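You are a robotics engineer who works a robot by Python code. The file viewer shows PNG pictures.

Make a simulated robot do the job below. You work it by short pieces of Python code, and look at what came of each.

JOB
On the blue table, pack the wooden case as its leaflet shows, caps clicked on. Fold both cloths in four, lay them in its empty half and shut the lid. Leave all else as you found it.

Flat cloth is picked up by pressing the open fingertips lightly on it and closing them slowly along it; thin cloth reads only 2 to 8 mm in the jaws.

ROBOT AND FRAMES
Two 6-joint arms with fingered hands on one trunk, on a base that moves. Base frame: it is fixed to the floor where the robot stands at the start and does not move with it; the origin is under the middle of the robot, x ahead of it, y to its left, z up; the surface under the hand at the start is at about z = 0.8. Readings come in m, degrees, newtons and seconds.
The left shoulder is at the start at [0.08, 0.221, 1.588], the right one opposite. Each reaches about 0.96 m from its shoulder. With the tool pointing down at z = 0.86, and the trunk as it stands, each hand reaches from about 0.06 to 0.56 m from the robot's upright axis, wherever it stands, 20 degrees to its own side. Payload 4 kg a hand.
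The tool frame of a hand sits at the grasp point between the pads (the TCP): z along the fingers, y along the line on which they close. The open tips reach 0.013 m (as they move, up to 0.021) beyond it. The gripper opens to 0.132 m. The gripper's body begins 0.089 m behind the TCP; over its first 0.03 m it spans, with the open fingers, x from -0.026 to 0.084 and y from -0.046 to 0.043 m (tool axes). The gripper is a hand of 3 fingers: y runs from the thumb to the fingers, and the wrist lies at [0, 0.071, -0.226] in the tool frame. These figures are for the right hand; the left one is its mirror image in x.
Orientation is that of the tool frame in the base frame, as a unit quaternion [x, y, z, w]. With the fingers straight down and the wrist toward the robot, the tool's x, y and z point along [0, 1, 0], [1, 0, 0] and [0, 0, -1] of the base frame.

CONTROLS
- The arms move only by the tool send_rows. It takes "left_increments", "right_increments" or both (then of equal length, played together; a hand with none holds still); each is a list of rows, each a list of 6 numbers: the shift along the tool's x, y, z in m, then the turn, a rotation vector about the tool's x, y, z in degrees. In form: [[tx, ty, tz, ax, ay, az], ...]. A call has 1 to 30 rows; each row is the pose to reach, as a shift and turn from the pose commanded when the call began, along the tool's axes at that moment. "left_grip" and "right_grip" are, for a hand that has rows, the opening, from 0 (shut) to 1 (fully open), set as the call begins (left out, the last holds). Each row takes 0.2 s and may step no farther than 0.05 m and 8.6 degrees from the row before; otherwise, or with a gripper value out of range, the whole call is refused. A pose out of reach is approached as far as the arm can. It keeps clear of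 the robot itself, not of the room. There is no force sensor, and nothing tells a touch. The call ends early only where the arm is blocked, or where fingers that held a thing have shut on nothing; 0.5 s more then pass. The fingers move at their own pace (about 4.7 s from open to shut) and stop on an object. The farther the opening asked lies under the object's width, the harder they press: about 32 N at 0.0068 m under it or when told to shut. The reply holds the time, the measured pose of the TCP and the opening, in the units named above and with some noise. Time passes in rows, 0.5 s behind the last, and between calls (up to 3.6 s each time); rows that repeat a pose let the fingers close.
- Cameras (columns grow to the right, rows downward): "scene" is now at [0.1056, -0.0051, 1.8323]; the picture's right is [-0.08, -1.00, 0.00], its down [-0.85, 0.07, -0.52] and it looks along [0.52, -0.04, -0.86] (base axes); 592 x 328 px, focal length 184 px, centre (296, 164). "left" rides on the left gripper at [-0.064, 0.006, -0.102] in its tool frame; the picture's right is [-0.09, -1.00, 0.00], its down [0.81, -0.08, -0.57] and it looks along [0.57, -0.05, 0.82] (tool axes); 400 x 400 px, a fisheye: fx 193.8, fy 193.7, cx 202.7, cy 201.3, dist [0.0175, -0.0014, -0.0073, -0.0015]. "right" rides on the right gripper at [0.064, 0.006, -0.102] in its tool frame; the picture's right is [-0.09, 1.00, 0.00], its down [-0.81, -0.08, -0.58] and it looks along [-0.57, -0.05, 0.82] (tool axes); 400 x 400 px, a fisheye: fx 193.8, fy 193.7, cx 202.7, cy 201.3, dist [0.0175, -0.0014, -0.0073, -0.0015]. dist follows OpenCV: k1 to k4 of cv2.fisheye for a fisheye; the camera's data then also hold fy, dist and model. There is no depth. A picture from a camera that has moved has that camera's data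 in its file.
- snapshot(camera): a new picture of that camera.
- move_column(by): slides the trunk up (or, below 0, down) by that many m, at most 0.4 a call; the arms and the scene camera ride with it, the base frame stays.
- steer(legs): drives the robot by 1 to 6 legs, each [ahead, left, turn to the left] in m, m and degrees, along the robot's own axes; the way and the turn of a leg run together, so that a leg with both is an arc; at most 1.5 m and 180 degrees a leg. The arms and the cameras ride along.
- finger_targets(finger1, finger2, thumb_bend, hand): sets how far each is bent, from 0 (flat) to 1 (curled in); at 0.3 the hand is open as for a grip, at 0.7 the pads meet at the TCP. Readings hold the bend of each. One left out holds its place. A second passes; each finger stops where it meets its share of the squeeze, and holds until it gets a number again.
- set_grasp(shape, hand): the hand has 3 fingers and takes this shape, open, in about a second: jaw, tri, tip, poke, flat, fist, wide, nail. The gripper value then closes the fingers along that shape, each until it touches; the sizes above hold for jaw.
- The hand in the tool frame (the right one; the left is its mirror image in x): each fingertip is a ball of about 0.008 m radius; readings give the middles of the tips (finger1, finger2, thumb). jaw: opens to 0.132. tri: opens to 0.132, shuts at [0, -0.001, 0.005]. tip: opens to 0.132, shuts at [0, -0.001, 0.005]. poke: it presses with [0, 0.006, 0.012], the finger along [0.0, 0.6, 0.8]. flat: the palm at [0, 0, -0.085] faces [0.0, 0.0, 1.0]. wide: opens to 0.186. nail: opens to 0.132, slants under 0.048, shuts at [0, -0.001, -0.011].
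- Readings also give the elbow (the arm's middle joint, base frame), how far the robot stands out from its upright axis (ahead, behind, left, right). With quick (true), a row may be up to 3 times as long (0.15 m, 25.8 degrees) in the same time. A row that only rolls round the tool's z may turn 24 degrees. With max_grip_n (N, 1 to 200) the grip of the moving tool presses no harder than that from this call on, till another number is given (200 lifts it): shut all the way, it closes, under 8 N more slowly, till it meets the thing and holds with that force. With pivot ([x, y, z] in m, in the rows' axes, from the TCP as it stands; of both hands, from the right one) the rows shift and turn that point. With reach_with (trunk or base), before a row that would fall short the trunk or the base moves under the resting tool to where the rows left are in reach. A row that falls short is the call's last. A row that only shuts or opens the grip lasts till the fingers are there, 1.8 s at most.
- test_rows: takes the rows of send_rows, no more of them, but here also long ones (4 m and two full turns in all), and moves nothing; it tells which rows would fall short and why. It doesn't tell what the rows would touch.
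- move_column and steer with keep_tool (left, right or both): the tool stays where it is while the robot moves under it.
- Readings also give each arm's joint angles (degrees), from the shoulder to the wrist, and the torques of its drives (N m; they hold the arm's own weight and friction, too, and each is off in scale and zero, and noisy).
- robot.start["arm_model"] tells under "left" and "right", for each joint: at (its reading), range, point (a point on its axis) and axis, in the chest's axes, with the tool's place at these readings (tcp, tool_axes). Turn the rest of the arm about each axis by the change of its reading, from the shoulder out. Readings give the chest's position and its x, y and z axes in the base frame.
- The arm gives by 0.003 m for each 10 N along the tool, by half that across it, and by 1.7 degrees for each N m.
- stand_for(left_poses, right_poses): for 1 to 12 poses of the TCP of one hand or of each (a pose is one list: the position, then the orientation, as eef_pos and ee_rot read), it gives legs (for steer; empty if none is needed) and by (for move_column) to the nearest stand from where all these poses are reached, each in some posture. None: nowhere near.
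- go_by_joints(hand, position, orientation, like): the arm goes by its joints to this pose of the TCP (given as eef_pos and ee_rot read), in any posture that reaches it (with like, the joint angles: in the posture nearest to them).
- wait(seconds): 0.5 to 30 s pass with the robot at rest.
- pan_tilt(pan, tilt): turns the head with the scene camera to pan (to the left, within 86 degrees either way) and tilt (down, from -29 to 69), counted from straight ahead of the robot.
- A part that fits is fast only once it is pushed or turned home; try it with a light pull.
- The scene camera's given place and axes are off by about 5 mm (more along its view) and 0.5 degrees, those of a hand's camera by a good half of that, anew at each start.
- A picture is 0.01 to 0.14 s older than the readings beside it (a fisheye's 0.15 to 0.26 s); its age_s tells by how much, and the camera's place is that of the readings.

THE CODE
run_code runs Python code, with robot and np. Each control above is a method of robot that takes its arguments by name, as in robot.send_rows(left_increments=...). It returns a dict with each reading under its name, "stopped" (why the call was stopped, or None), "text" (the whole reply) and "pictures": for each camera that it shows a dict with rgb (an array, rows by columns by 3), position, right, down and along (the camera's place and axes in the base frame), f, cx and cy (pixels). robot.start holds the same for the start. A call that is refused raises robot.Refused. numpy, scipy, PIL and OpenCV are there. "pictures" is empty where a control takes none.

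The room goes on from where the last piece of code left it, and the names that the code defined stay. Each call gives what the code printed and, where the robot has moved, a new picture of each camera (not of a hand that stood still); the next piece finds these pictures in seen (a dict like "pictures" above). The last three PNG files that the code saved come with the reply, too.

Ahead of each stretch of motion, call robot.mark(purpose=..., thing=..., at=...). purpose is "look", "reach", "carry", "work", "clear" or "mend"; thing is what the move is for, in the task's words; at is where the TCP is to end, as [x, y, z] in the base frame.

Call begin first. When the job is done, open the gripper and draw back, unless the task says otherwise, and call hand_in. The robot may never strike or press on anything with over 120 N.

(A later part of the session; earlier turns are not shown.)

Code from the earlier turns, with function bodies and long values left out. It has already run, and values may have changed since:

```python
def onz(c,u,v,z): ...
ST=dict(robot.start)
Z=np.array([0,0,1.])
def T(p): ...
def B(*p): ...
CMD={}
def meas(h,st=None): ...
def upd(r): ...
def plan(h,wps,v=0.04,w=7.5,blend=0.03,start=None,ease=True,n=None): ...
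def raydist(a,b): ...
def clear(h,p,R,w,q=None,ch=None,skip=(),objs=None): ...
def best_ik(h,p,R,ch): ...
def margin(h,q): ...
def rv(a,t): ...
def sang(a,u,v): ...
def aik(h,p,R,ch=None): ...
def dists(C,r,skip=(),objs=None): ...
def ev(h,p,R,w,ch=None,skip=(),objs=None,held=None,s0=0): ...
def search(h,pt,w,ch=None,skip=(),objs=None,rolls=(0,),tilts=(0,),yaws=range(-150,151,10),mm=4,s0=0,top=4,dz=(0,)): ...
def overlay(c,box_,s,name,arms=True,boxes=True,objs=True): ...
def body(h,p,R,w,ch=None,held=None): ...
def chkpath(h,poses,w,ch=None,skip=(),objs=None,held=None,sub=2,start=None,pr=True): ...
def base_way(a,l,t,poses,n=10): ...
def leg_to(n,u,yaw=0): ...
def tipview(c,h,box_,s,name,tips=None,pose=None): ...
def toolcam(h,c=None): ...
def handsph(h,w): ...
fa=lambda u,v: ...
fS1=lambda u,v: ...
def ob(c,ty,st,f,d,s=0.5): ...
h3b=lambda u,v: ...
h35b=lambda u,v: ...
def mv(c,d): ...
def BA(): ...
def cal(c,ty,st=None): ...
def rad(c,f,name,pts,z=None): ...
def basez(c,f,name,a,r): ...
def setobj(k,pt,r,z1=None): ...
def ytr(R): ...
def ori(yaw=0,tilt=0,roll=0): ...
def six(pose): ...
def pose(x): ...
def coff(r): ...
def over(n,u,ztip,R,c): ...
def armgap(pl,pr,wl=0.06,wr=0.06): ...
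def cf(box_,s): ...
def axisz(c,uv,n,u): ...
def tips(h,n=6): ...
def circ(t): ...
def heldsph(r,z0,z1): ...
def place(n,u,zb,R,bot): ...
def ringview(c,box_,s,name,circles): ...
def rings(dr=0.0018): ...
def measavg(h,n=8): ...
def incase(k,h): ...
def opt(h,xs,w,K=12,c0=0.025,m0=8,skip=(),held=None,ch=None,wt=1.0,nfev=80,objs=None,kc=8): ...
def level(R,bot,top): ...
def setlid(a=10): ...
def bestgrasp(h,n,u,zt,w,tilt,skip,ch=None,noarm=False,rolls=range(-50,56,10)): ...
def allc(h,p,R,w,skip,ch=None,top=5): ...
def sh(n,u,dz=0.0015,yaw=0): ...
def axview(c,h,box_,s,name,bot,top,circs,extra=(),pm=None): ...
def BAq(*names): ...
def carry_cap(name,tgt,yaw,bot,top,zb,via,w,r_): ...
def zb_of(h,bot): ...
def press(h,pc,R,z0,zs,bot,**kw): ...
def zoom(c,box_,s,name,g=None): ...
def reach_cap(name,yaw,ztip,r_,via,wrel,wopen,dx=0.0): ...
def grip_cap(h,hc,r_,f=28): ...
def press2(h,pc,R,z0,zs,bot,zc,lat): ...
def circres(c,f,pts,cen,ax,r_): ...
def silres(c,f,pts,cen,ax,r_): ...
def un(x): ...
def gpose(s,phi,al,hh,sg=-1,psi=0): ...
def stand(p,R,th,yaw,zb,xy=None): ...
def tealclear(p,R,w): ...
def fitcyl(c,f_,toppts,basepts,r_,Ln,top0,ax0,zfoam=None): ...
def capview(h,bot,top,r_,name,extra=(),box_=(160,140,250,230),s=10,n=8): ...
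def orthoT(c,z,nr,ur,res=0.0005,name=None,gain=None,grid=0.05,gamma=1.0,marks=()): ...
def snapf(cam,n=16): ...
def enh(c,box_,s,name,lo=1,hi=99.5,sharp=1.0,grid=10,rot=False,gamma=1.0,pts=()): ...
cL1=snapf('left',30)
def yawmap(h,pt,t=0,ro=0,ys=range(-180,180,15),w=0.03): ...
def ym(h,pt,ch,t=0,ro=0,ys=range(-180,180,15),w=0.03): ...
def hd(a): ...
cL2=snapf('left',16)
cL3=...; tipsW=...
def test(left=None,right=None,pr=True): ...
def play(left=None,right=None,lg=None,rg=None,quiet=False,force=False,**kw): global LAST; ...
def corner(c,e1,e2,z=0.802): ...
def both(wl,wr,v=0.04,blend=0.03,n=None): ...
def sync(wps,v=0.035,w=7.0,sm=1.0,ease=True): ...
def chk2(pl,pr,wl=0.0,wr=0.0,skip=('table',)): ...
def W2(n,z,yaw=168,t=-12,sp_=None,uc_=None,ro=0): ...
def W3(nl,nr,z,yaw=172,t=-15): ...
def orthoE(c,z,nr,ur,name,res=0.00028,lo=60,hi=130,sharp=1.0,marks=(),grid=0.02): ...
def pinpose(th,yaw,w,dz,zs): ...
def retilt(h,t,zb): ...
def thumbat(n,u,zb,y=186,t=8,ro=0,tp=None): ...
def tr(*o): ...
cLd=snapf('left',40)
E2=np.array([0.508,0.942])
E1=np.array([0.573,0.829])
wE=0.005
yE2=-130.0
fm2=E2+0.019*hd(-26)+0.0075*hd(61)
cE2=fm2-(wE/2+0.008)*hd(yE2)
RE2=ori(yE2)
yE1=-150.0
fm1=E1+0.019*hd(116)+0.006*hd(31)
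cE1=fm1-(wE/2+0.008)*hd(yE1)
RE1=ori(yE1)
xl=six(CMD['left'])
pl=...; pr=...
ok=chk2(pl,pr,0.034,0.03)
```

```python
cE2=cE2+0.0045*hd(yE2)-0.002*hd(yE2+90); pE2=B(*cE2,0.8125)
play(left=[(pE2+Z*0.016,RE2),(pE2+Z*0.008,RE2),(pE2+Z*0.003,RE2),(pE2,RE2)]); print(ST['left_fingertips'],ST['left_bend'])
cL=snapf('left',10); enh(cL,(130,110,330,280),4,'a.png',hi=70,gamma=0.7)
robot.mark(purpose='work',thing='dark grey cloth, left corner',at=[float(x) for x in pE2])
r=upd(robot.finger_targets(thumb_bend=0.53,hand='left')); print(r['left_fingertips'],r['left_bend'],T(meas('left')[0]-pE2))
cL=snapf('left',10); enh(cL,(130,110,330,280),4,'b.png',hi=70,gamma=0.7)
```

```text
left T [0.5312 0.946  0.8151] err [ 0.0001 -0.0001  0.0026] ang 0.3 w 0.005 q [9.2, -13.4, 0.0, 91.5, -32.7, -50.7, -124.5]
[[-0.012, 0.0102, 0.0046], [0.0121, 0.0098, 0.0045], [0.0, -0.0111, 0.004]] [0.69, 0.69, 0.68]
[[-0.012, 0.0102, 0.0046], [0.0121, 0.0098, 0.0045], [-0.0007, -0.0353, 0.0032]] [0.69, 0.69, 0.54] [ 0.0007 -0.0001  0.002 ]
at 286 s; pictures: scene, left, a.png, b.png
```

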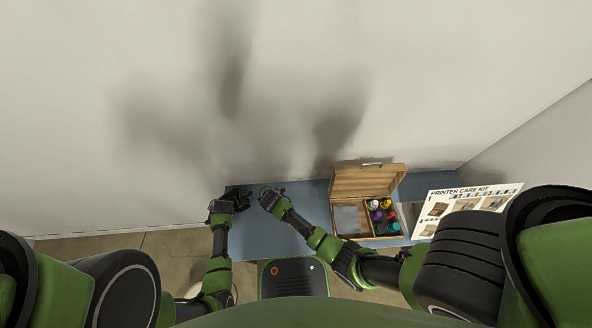

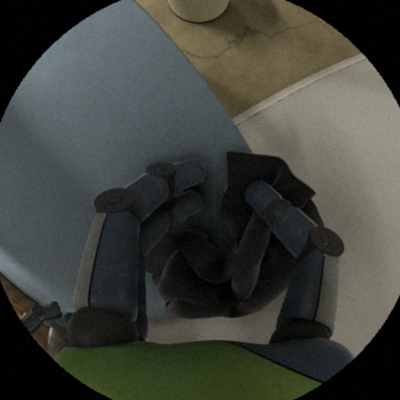

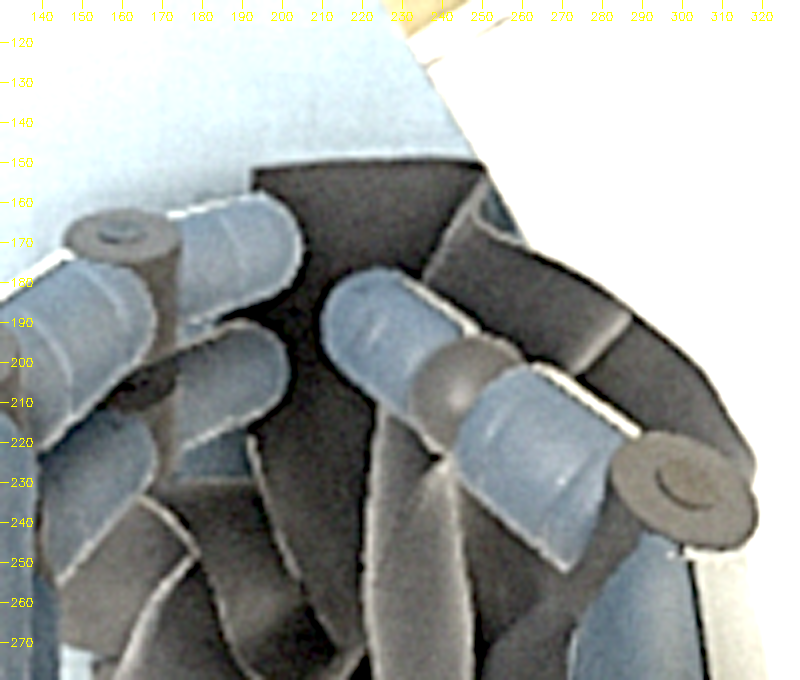

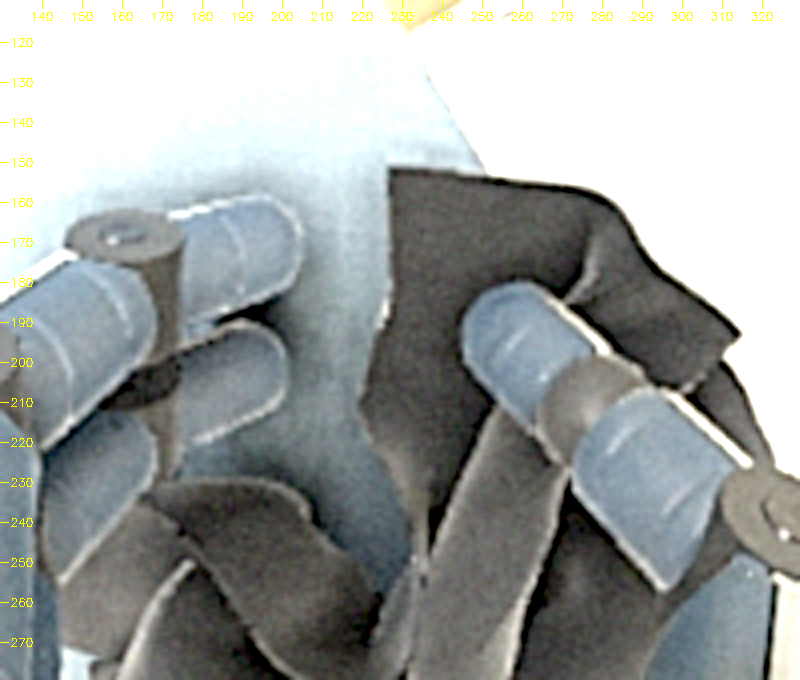

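```python
robot.mark(purpose='mend',thing='dark grey cloth, left corner',at=[float(x) for x in pE2+B(-0.05,-0.04,0)])
a=retilt('left',5,0.8022-0.002)
dv=B(*(0.07*hd(-145)),0)
pl=[a]+[(a[0]+dv*s,a[1]) for s in (0.12,0.32,0.55,0.78,0.94,1.0)]
play(left=pl); print(ST['left_fingertips'])
cL=snapf('left',16); enh(cL,(130,110,340,290),5,'a.png',hi=60,gamma=0.7); orthoT(cL,0.802,(0.44,0.70),(0.76,1.02),0.00028,'b.png',grid=0.02,gamma=0.5,gain=1.5)
```

```text
left T [0.476  0.9066 0.8174] err [0.0021 0.0003 0.0029] ang 0.8 w 0.0347 q [4.8, -20.7, 0.0, 98.4, -30.1, -54.5, -122.1]
[[-0.012, 0.0102, 0.0046], [0.0121, 0.0098, 0.0045], [-0.0004, -0.038, 0.0033]]
at 288 s; pictures: scene, left, a.png, b.png
```

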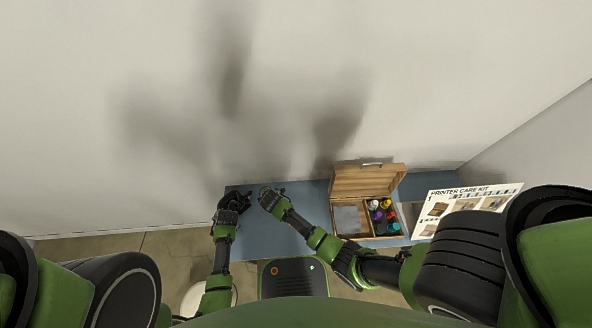

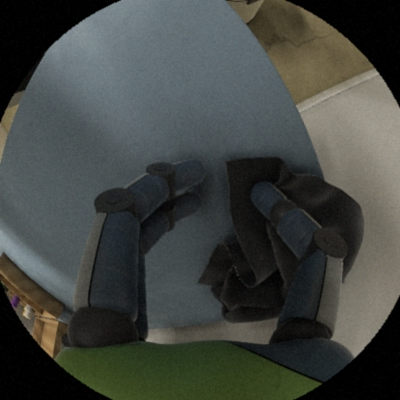

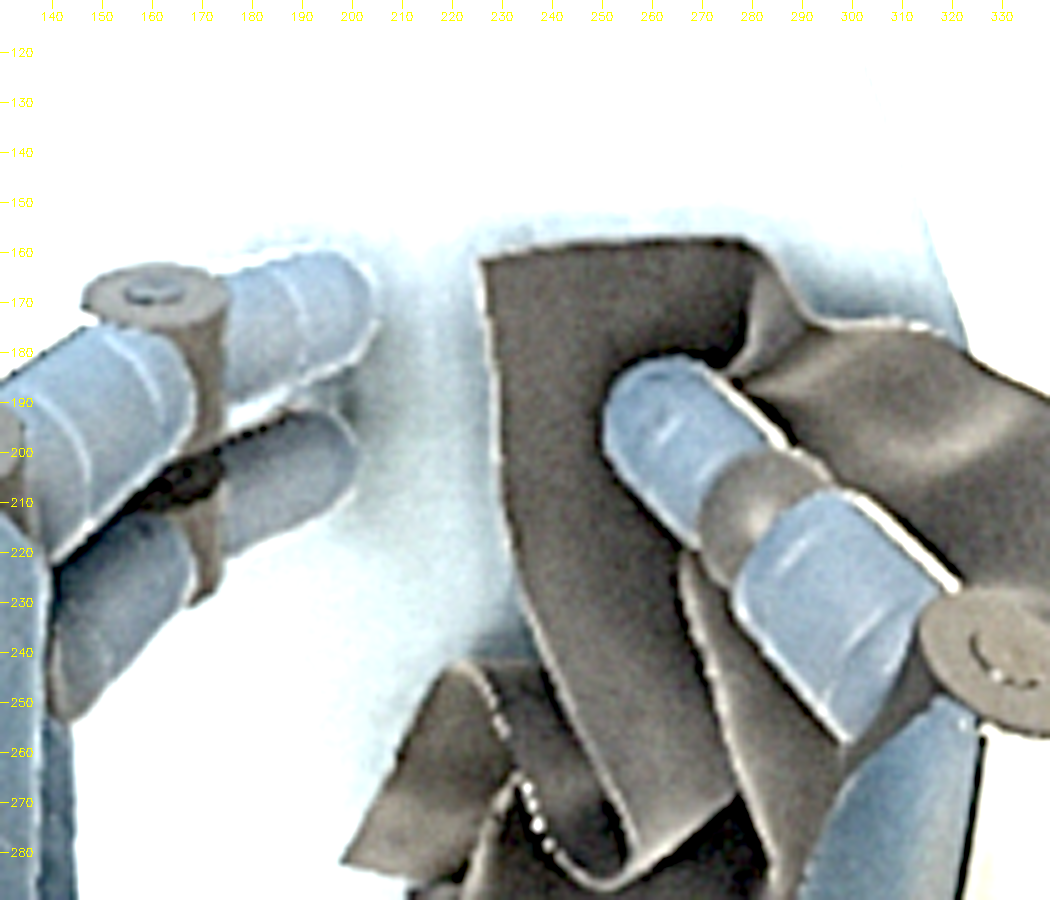

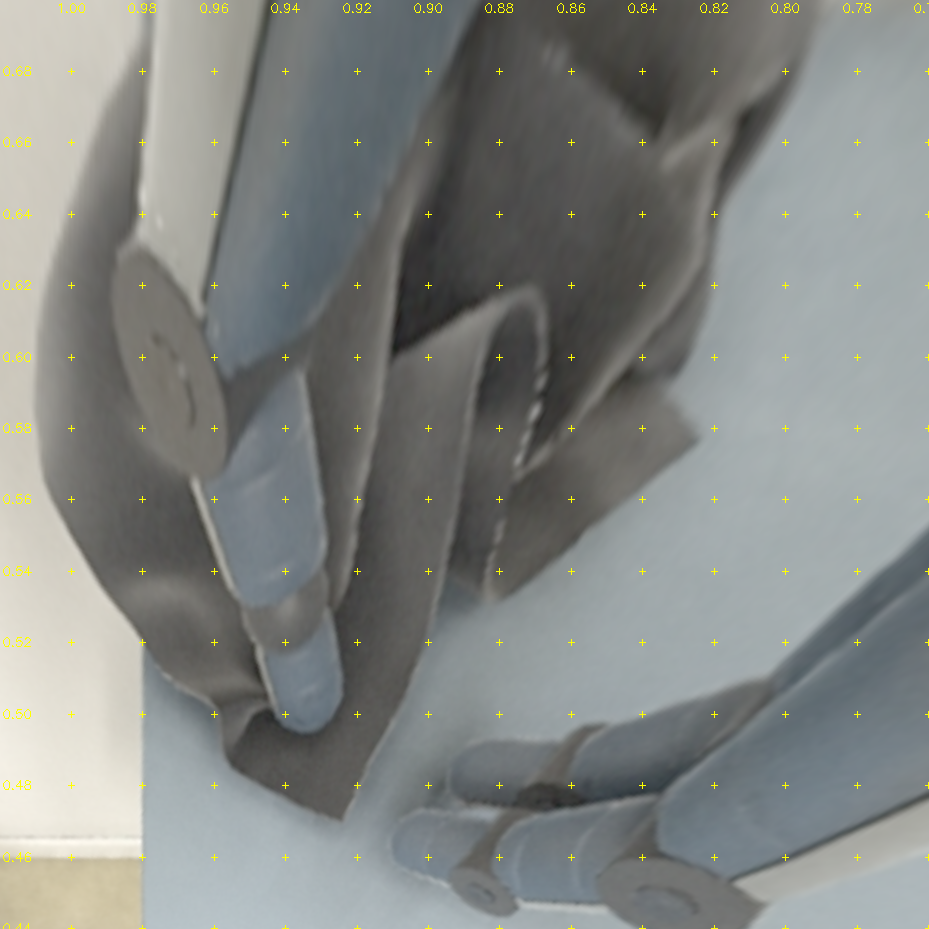

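```python
E2,h1,h2=corner(cL,[(226.5,165),(231,215)],[(230,160.5),(270,157.5)],z=0.803); print(E2,h1,h2)
yE2=-122.0; fm2=E2+0.019*hd(h1)+0.0075*hd(h2); cE2=fm2-0.009*hd(yE2); RE2=ori(yE2,-2); pE2=B(*cE2,0.8122)
p0,R0_=CMD['left']
pl=[(p0+Z*0.008,R0_)]; play(left=pl,quiet=True)
pl=plan('left',[(pE2+Z*0.011,RE2)],v=0.007,w=3,ease=False); print(len(pl))
play(left=pl+[(pE2+Z*0.004,RE2),(pE2,RE2)],lg=0.002/0.132); print(ST['left_fingertips'],ST['left_bend'])
cL=snapf('left',16); enh(cL,(130,110,340,290),5,'a.png',hi=60,gamma=0.7,pts=[B(*T(x)[:2],0.802) for x in tipsW('left')])
```

```text
[0.4695 0.9252] -26.50434722537207 63.382840975926854
5
left T [0.4962 0.9314 0.815 ] err [0.0015 0.0003 0.0028] ang 0.1 w 0.0 q [3.9, -18.2, 0.0, 94.8, -40.8, -56.3, -108.6]
[[-0.0117, 0.0007, 0.0047], [0.0115, 0.0007, 0.0049], [-0.0008, -0.0121, 0.0035]] [0.73, 0.73, 0.69]
at 290 s; pictures: scene, left, a.png
```

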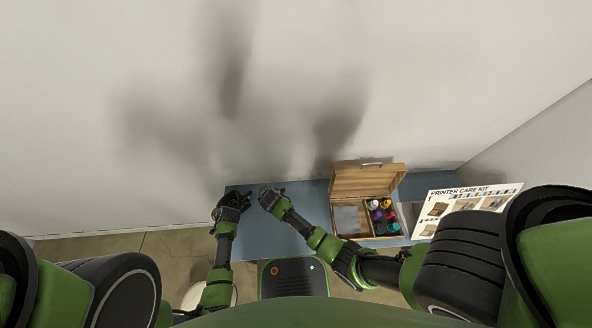

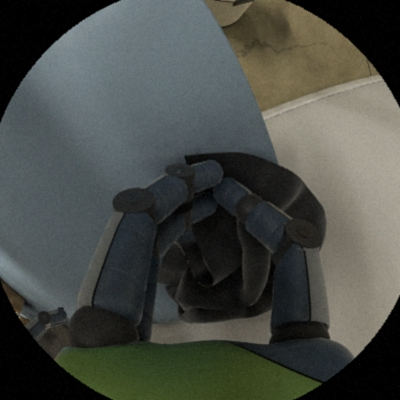

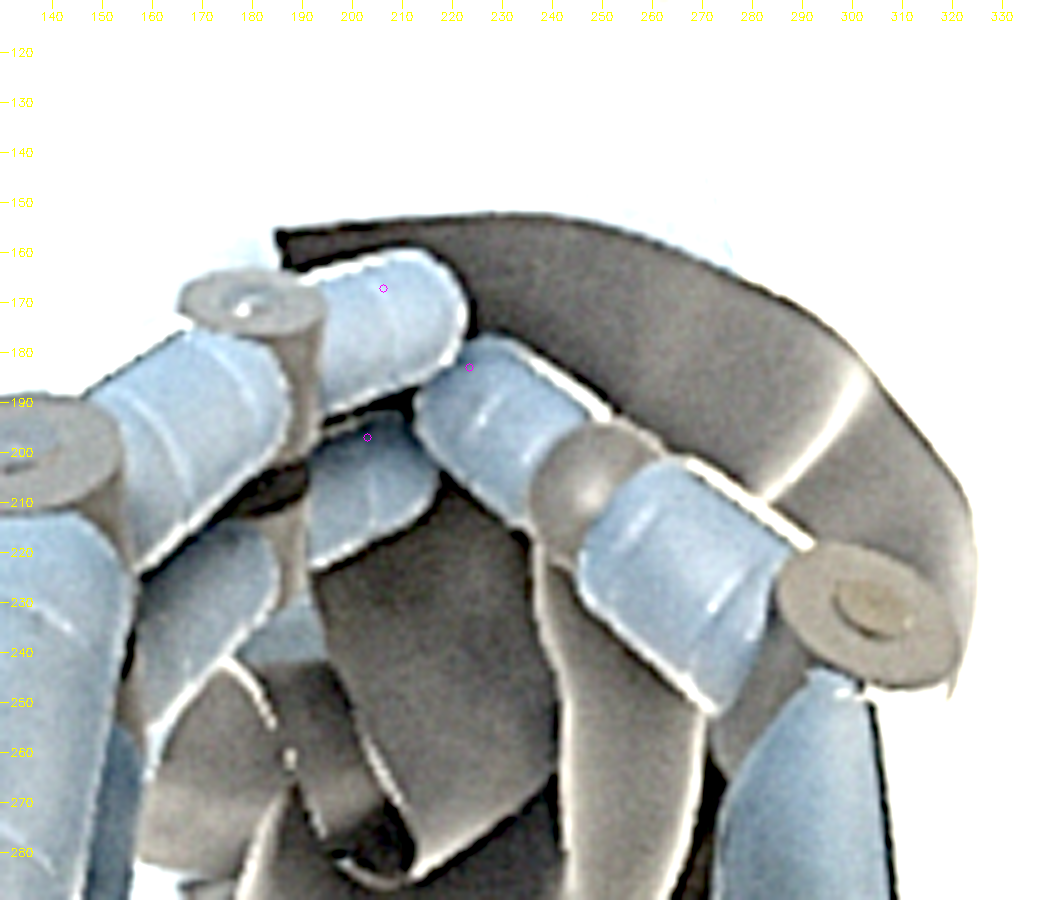

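```python
robot.mark(purpose='work',thing='dark grey cloth, left corner',at=[float(x) for x in pE2])
r=upd(robot.finger_targets(thumb_bend=0.50,finger1=0.71,finger2=0.71,hand='left')); print(r['left_fingertips'],r['left_bend'],T(meas('left')[0]-pE2))
cL=snapf('left',16); enh(cL,(130,110,340,290),5,'a.png',hi=60,gamma=0.7,pts=[B(*T(x)[:2],0.802) for x in tipsW('left')])
```

```text
[[-0.0117, 0.0052, 0.0043], [0.0123, 0.0056, 0.0038], [-0.0006, -0.041, 0.0048]] [0.72, 0.72, 0.5] [0.001  0.     0.0014]
at 292 s; pictures: scene, left, a.png
```

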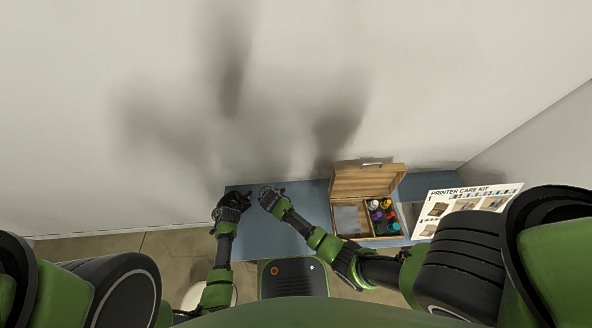

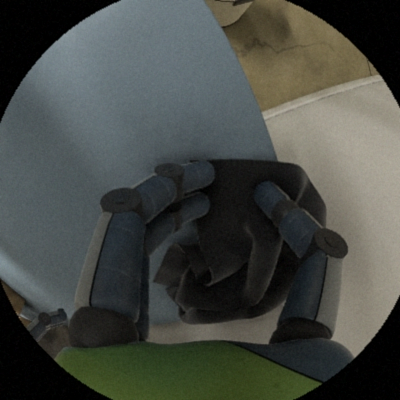

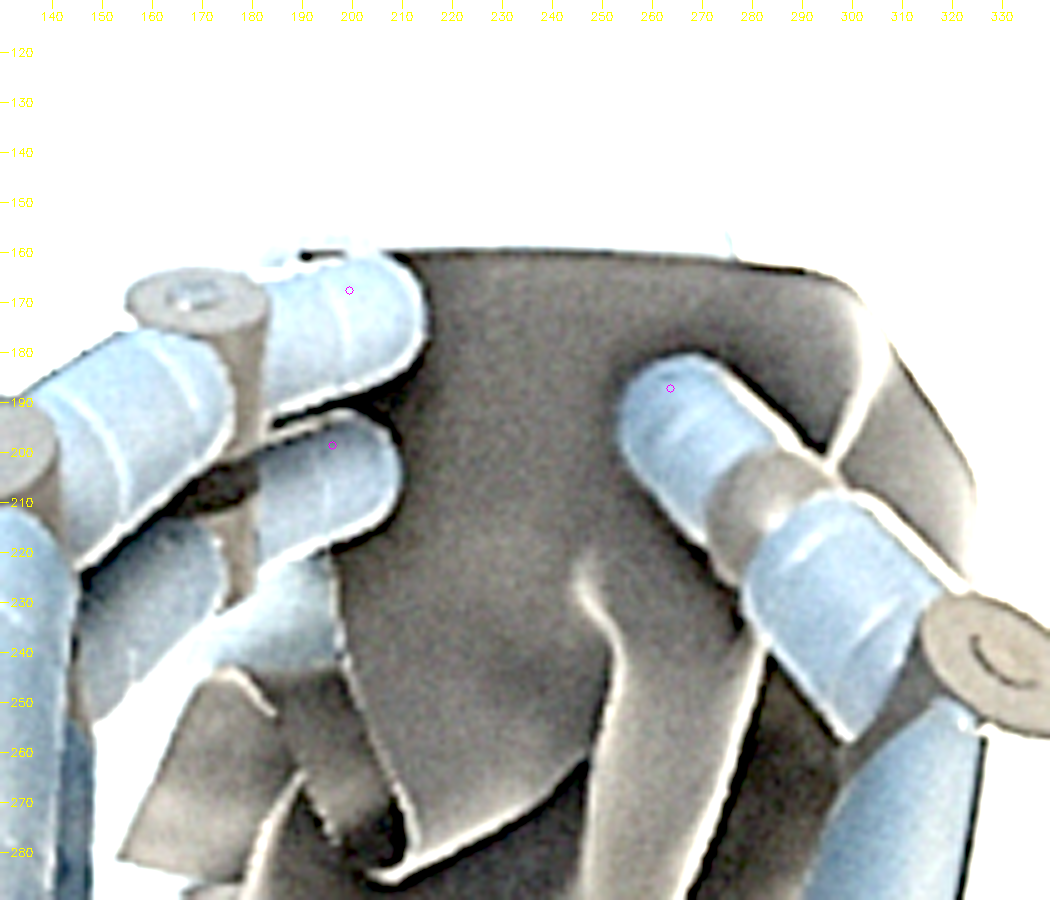

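```python
RE2=ori(yE2,0.3); pE2=pE2+Z*0.0003
play(left=[(pE2,RE2)],quiet=True); print(T(meas('left')[0]-pE2))
play(left=[(pE2,RE2)]*6,lg=0.0,max_grip_n=20); print(ST['left_fingertips'],ST['left_bend'])
cL=snapf('left',16); enh(cL,(110,110,330,310),4,'a.png',hi=60,gamma=0.7); orthoT(cL,0.802,(0.42,0.70),(0.76,1.02),0.00028,'b.png',grid=0.02,gamma=0.5,gain=1.5)
cR=snapf('right',16); enh(cR,(90,190,260,330),6,'c.png',hi=80,gamma=0.7)
```

```text
[0.0013 0.0004 0.002 ]
left T [0.4963 0.9313 0.8148] err [0.0016 0.0003 0.0023] ang 0.2 w 0.0 q [5.5, -17.7, 0.0, 94.9, -37.6, -56.5, -112.0]
[[-0.0113, -0.0008, 0.0045], [0.0118, -0.0002, 0.0051], [-0.0008, -0.0114, 0.0032]] [0.73, 0.73, 0.68]
at 296 s; pictures: scene, left, a.png, b.png, c.png
```

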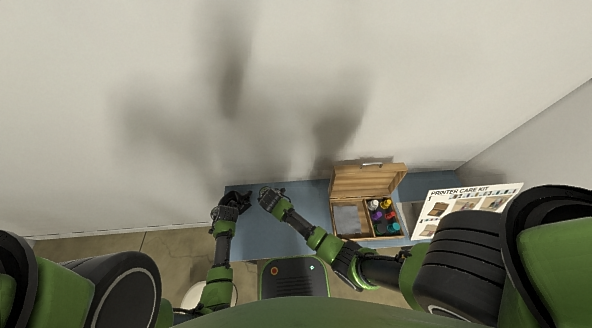

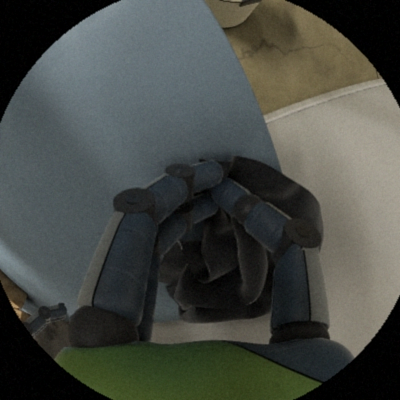

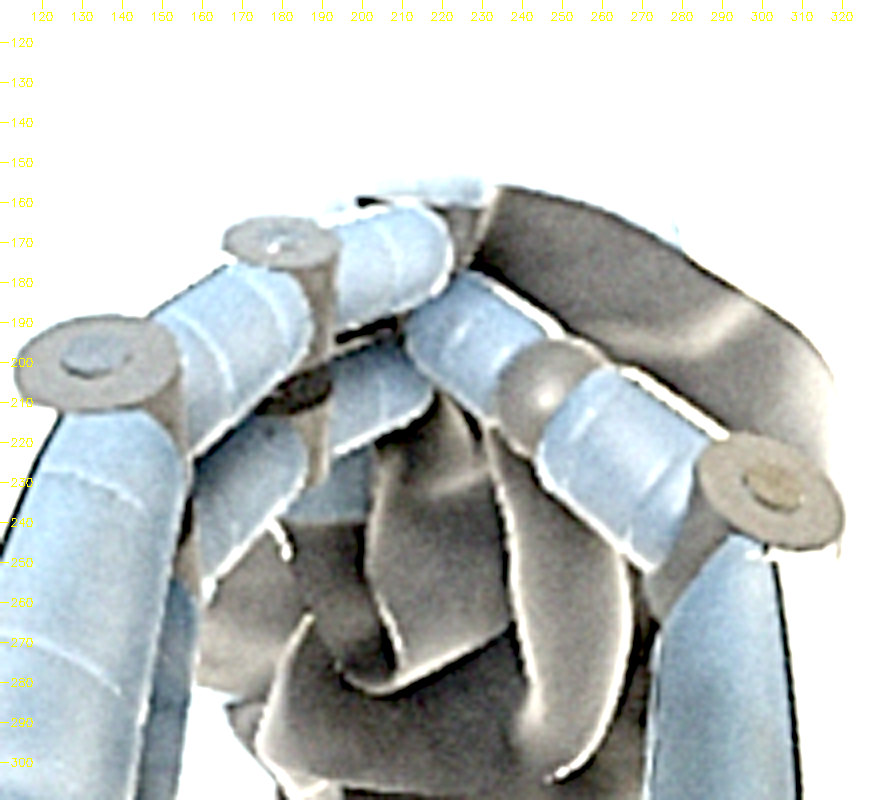

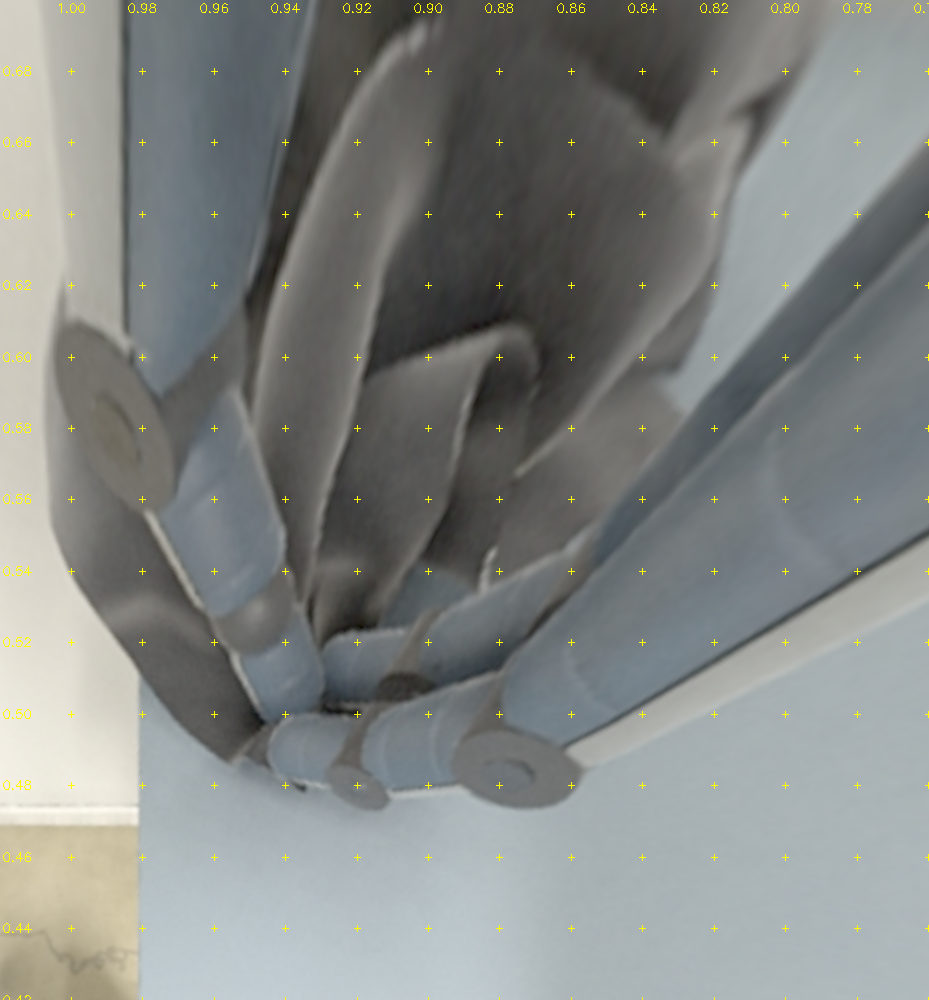

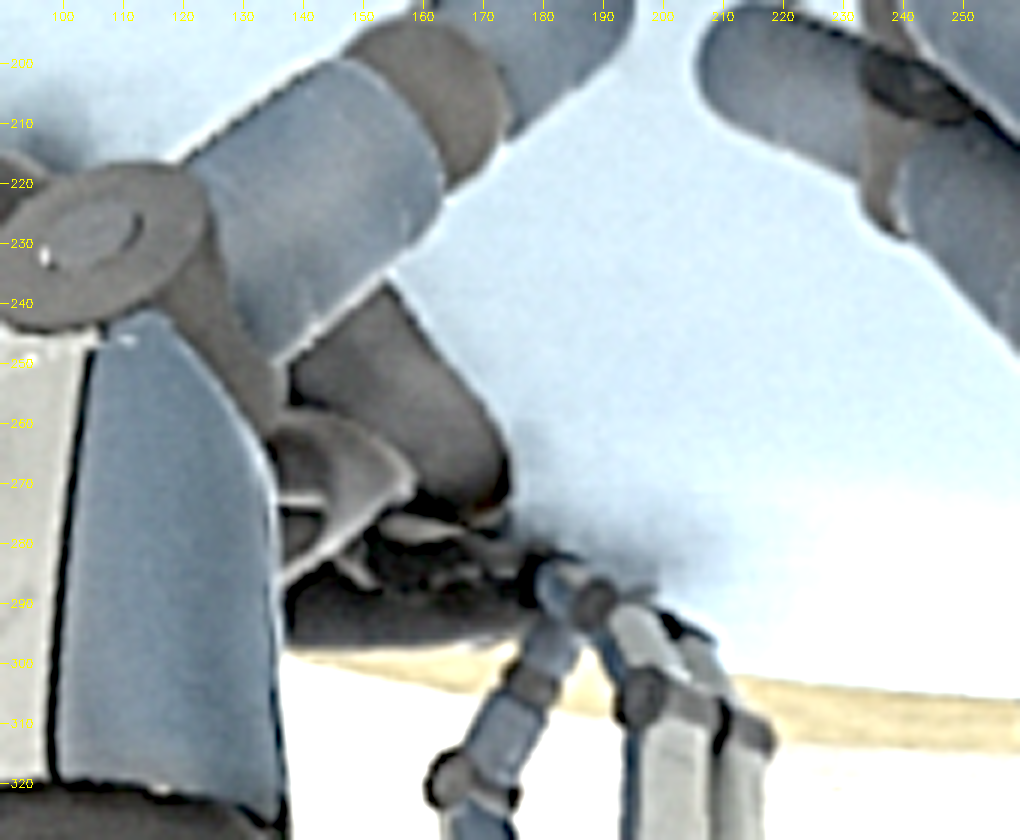

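```python
E1=np.array([0.577,0.825]); yE1=-145.0; RE1=ori(-148); cE1=E1+0.019*hd(127)+0.016*hd(37); gE1=(B(*cE1,0.8125),RE1); print(cE1,ev('right',*gE1,0.03,skip=('table',)),aik('right',*gE1)[0].round(0))
res=[]
for pt in [(0.485,0.935,0.85),(0.47,0.935,0.85),(0.46,0.93,0.85)]:
  for y in (-125,-110):
    for t in (0,10,20,30,40):
      for ro in (-10,0,10):
        ps=(B(*pt),ori(y,t,ro)); q=aik('left',*ps)[0]; m=ev('left',*ps,0.0)[0]; g=armgap(ps,gE1,0,0.03)
        if m>5 and g>0.03 and test(left=plan('left',[ps]),pr=False): res.append((g,pt,y,t,ro,q[:2].round(0)))
res.sort(key=lambda x:-x[0]); [print(x) for x in res[:14]]
```

```text
[0.5783 0.8498] (31.4, 0.0785, 'wall', 18) [ -53.   29.    0.   37.  -27.  -30. -141.]
(0.085, (0.46, 0.93, 0.85), -125, 30, 10, array([ 30., -13.]))
(0.085, (0.46, 0.93, 0.85), -125, 40, 10, array([33., -8.]))
(0.084, (0.46, 0.93, 0.85), -110, 30, 10, array([ 32., -16.]))
(0.084, (0.46, 0.93, 0.85), -110, 40, 10, array([ 36., -10.]))
(0.083, (0.47, 0.935, 0.85), -125, 30, 10, array([ 30., -12.]))
(0.083, (0.47, 0.935, 0.85), -125, 40, 10, array([33., -6.]))
(0.083, (0.47, 0.935, 0.85), -110, 40, 10, array([36., -9.]))
(0.082, (0.47, 0.935, 0.85), -110, 30, 10, array([ 31., -14.]))
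(0.082, (0.46, 0.93, 0.85), -110, 40, 0, array([31., -7.]))
(0.081, (0.46, 0.93, 0.85), -125, 40, 0, array([27., -5.]))
(0.079, (0.47, 0.935, 0.85), -110, 40, 0, array([31., -5.]))
(0.078, (0.47, 0.935, 0.85), -125, 40, 0, array([27., -3.]))
(0.076, (0.485, 0.935, 0.85), -110, 40, 10, array([34., -7.]))
(0.075, (0.485, 0.935, 0.85), -125, 40, 10, array([32., -4.]))
at 296 s; pictures: scene
```

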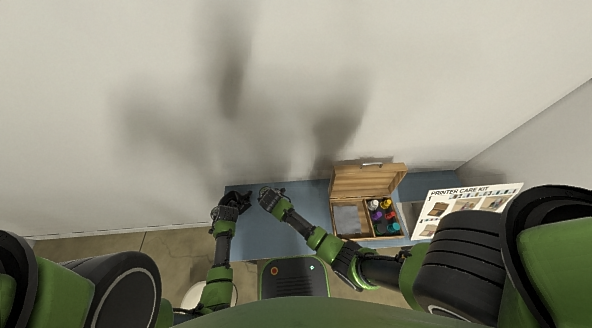

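```python
xl=six(CMD['left']); eL=[0.482,0.936,0.85,-125,16,8]; print(armgap(pose(np.array(eL,float)),gE1,0,0.03))
pl,pr=sync([(xl+[-0.002,0.001,0.018,0,4,2],[0.558,0.75,0.865,207,0,0]),(eL,[0.572,0.82,0.858,211,0,0]),(eL,[cE1[0]-0.005,cE1[1]-0.004,0.84,212,0,0])],v=0.022,w=5)
ok=chk2(pl,pr,0.0,0.005); print(ok)
if ok:
    robot.mark(purpose='reach',thing='dark grey cloth, right corner',at=[float(x) for x in gE1[0]])
    play(left=pl,right=pr); print(ST['left_fingertips'],ST['right_fingertips'])
    cL=snapf('left',16); cR=snapf('right',16)
    enh(cL,(110,110,330,310),4,'a.png',hi=60,gamma=0.7); enh(cR,(90,110,290,320),5,'b.png',hi=70,gamma=0.7,pts=[B(*T(x)[:2],0.802) for x in tipsW('right')]+[B(*E1,0.802)])
```

```text
0.053
left 8 rows: m48/175 m48/176 m45/178 m39/179 m34/181 m31/182 m31/182 m31/183
right 8 rows: m19/102 m19/98 m19/94 m20/90 m20/87 m22/85 m23/84 m25/84
gap 0.045 dist [214, 196, 180, 165, 152, 140, 131, 128]
True
left T [0.4825 0.9361 0.8504] err [0.0005 0.0001 0.0004] ang 0.4 w 0.0 q [22.9, -17.7, 0.0, 102.5, -8.1, -61.0, -141.3]
right T [0.5743 0.8454 0.8382] err [ 0.001  -0.0004 -0.0018] ang 0.4 w 0.0053 q [-52.9, 23.1, 0.0, 51.5, -21.1, -38.3, -146.8]
[[-0.0113, -0.0008, 0.0045], [0.0118, -0.0002, 0.0051], [-0.0008, -0.0114, 0.0032]] [[0.0118, 0.0103, 0.0054], [-0.0121, 0.0101, 0.0052], [-0.0003, -0.0117, 0.0035]]
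at 298 s; pictures: scene, right, left, a.png, b.png
```

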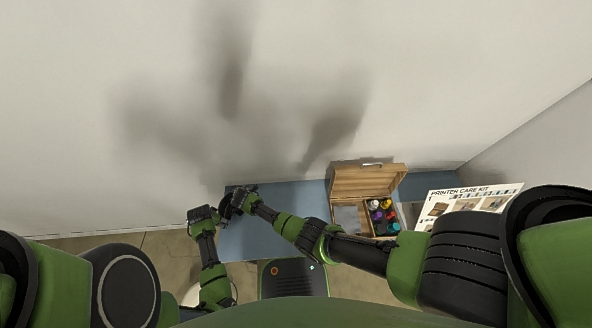

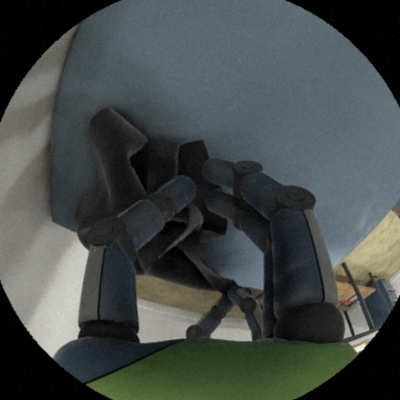

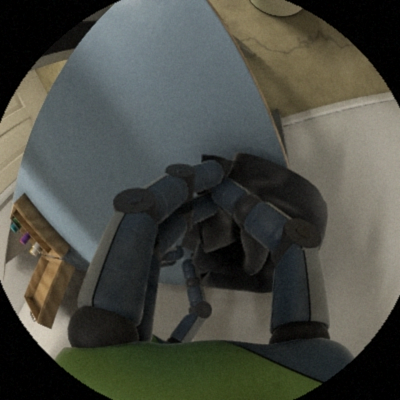

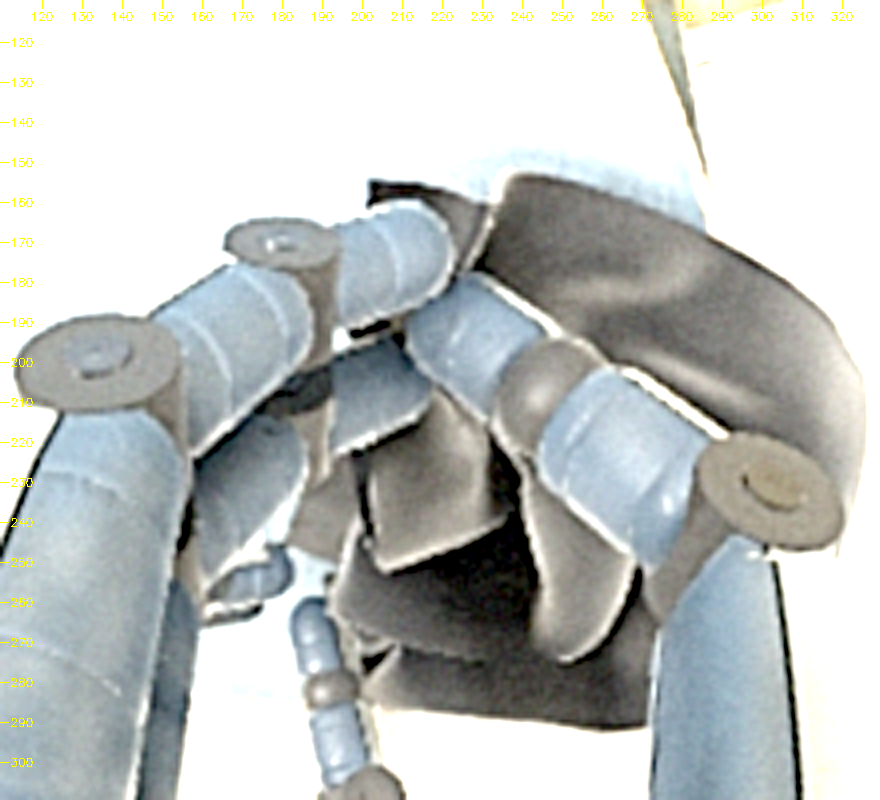

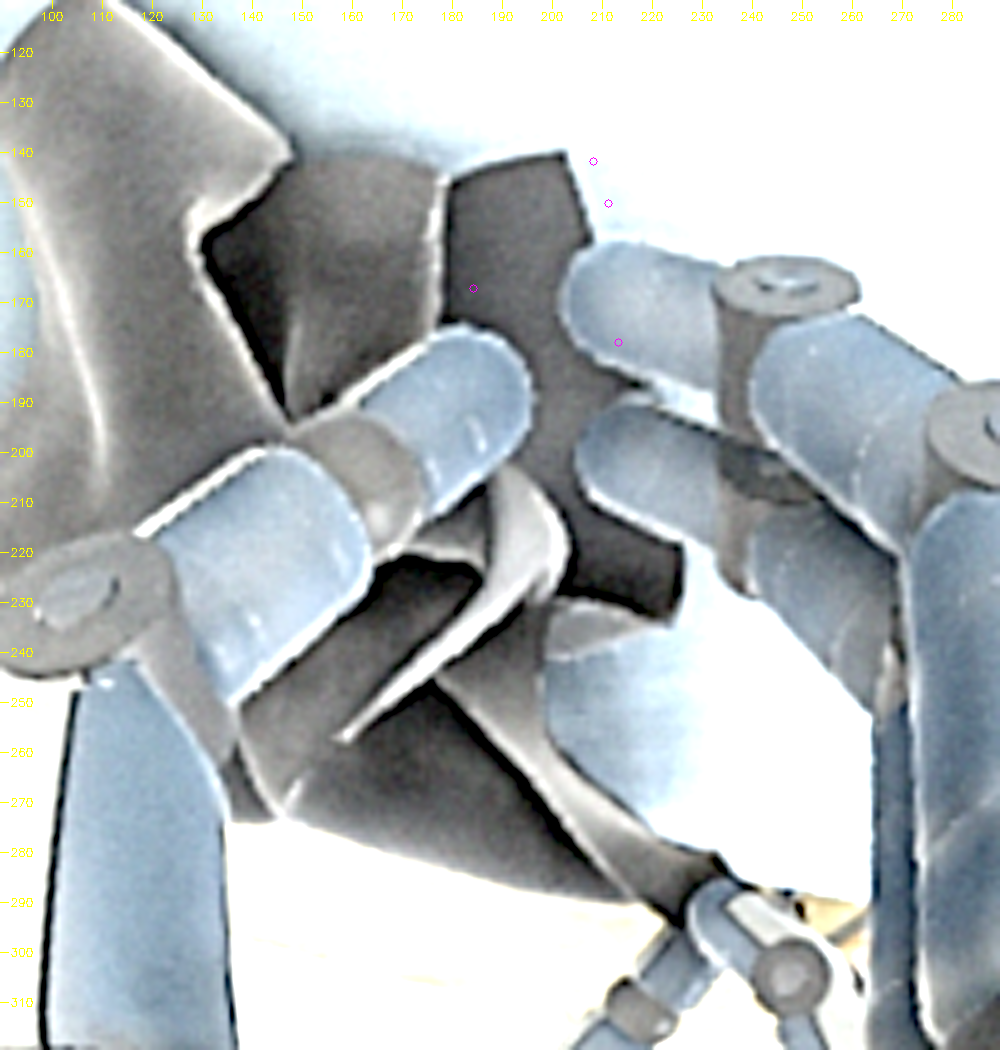

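```python
E1,h1,h2=corner(cR,[(204,145),(218,186)],[(198,140.5),(182,144)],z=0.802); print(E1,h1,h2,T(onz(cR,177,160,0.808)),T(onz(cR,190,203,0.82)))
yE1=-146.0; RE1=ori(yE1,-1.5); fm1=E1+0.0195*hd(h1)+0.0075*hd(h1-90); cE1=fm1-0.004*hd(yE1); pE1=B(*cE1,0.8122)
print(cE1,ev('right',pE1,RE1,0.0,skip=('table',)),armgap(CMD['left'],(pE1,RE1),0,0.0))
play(right=[(pE1+Z*0.022,RE1),(pE1+Z*0.018,RE1)],rg=0.0,max_grip_n=10); print(ST['right_fingertips'])
cR=snapf('right',12); enh(cR,(110,110,290,270),6,'b.png',hi=70,gamma=0.7,pts=[B(*T(x)[:2],0.802) for x in tipsW('right')]+[B(*E1,0.802)])
```

```text
[0.5817 0.8255] 134.96424381443728 38.982968402301026 [0.5921 0.8459 0.808 ] [0.5703 0.8689 0.82  ]
[0.5765 0.8468] (28.2, 0.0839, 'wall', 18) 0.059
right T [0.5771 0.8467 0.8282] err [ 0.0006 -0.0002 -0.002 ] ang 0.4 w 0.0 q [-52.8, 23.5, 0.0, 48.7, -22.2, -34.2, -146.9]
[[0.0116, 0.0033, 0.0064], [-0.0121, 0.0031, 0.0067], [0.0003, -0.004, 0.004]]
at 299 s; pictures: scene, right, b.png
```

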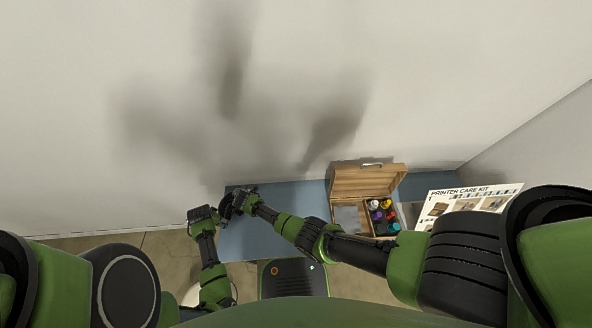

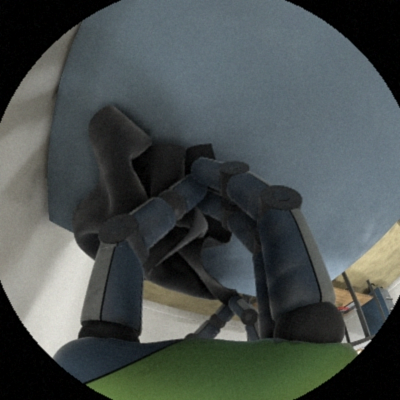

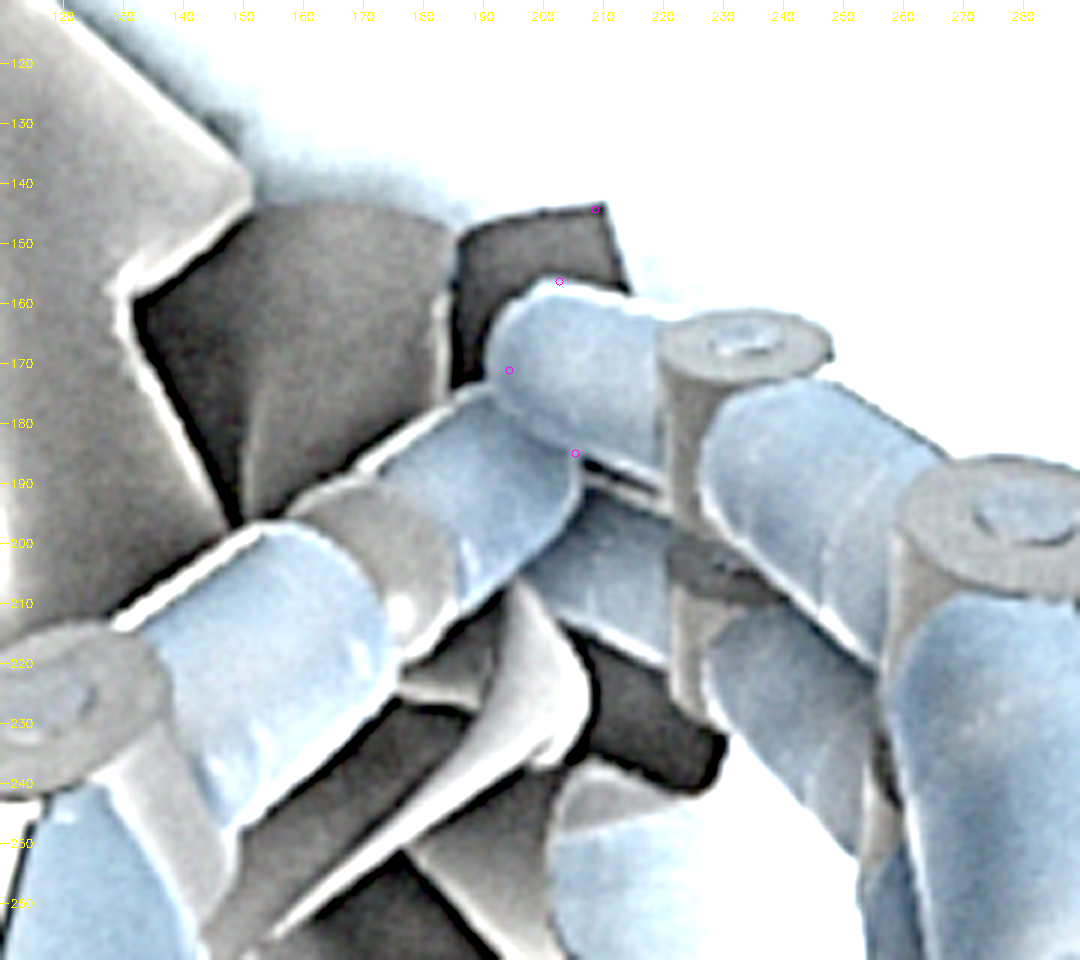

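```python
pE1=pE1+Z*0.0015; dv=B(*(0.036*hd(-128)),0)
print(armgap(CMD['left'],(pE1+dv,RE1),0,0.0))
robot.mark(purpose='work',thing='dark grey cloth, right corner',at=[float(x) for x in pE1+dv])
play(right=[(pE1+Z*0.008,RE1),(pE1+Z*0.002,RE1),(pE1,RE1)]+[(pE1+dv*s,RE1) for s in(0.2,0.55,0.88,1.0)]); print(ST['right_fingertips']); pE1=pE1+dv
cR=snapf('right',12); enh(cR,(90,110,290,290),5,'b.png',hi=70,gamma=0.7,pts=[B(*T(x)[:2],0.802) for x in tipsW('right')])
```

```text
0.079
right T [0.5567 0.8198 0.815 ] err [0.0023 0.0014 0.0013] ang 0.4 w 0.0 q [-52.7, 17.3, 0.0, 55.6, -21.9, -34.6, -147.2]
[[0.0118, 0.0014, 0.0052], [-0.0123, 0.0017, 0.0049], [0.0003, -0.004, 0.004]]
at 302 s; pictures: scene, right, b.png
```

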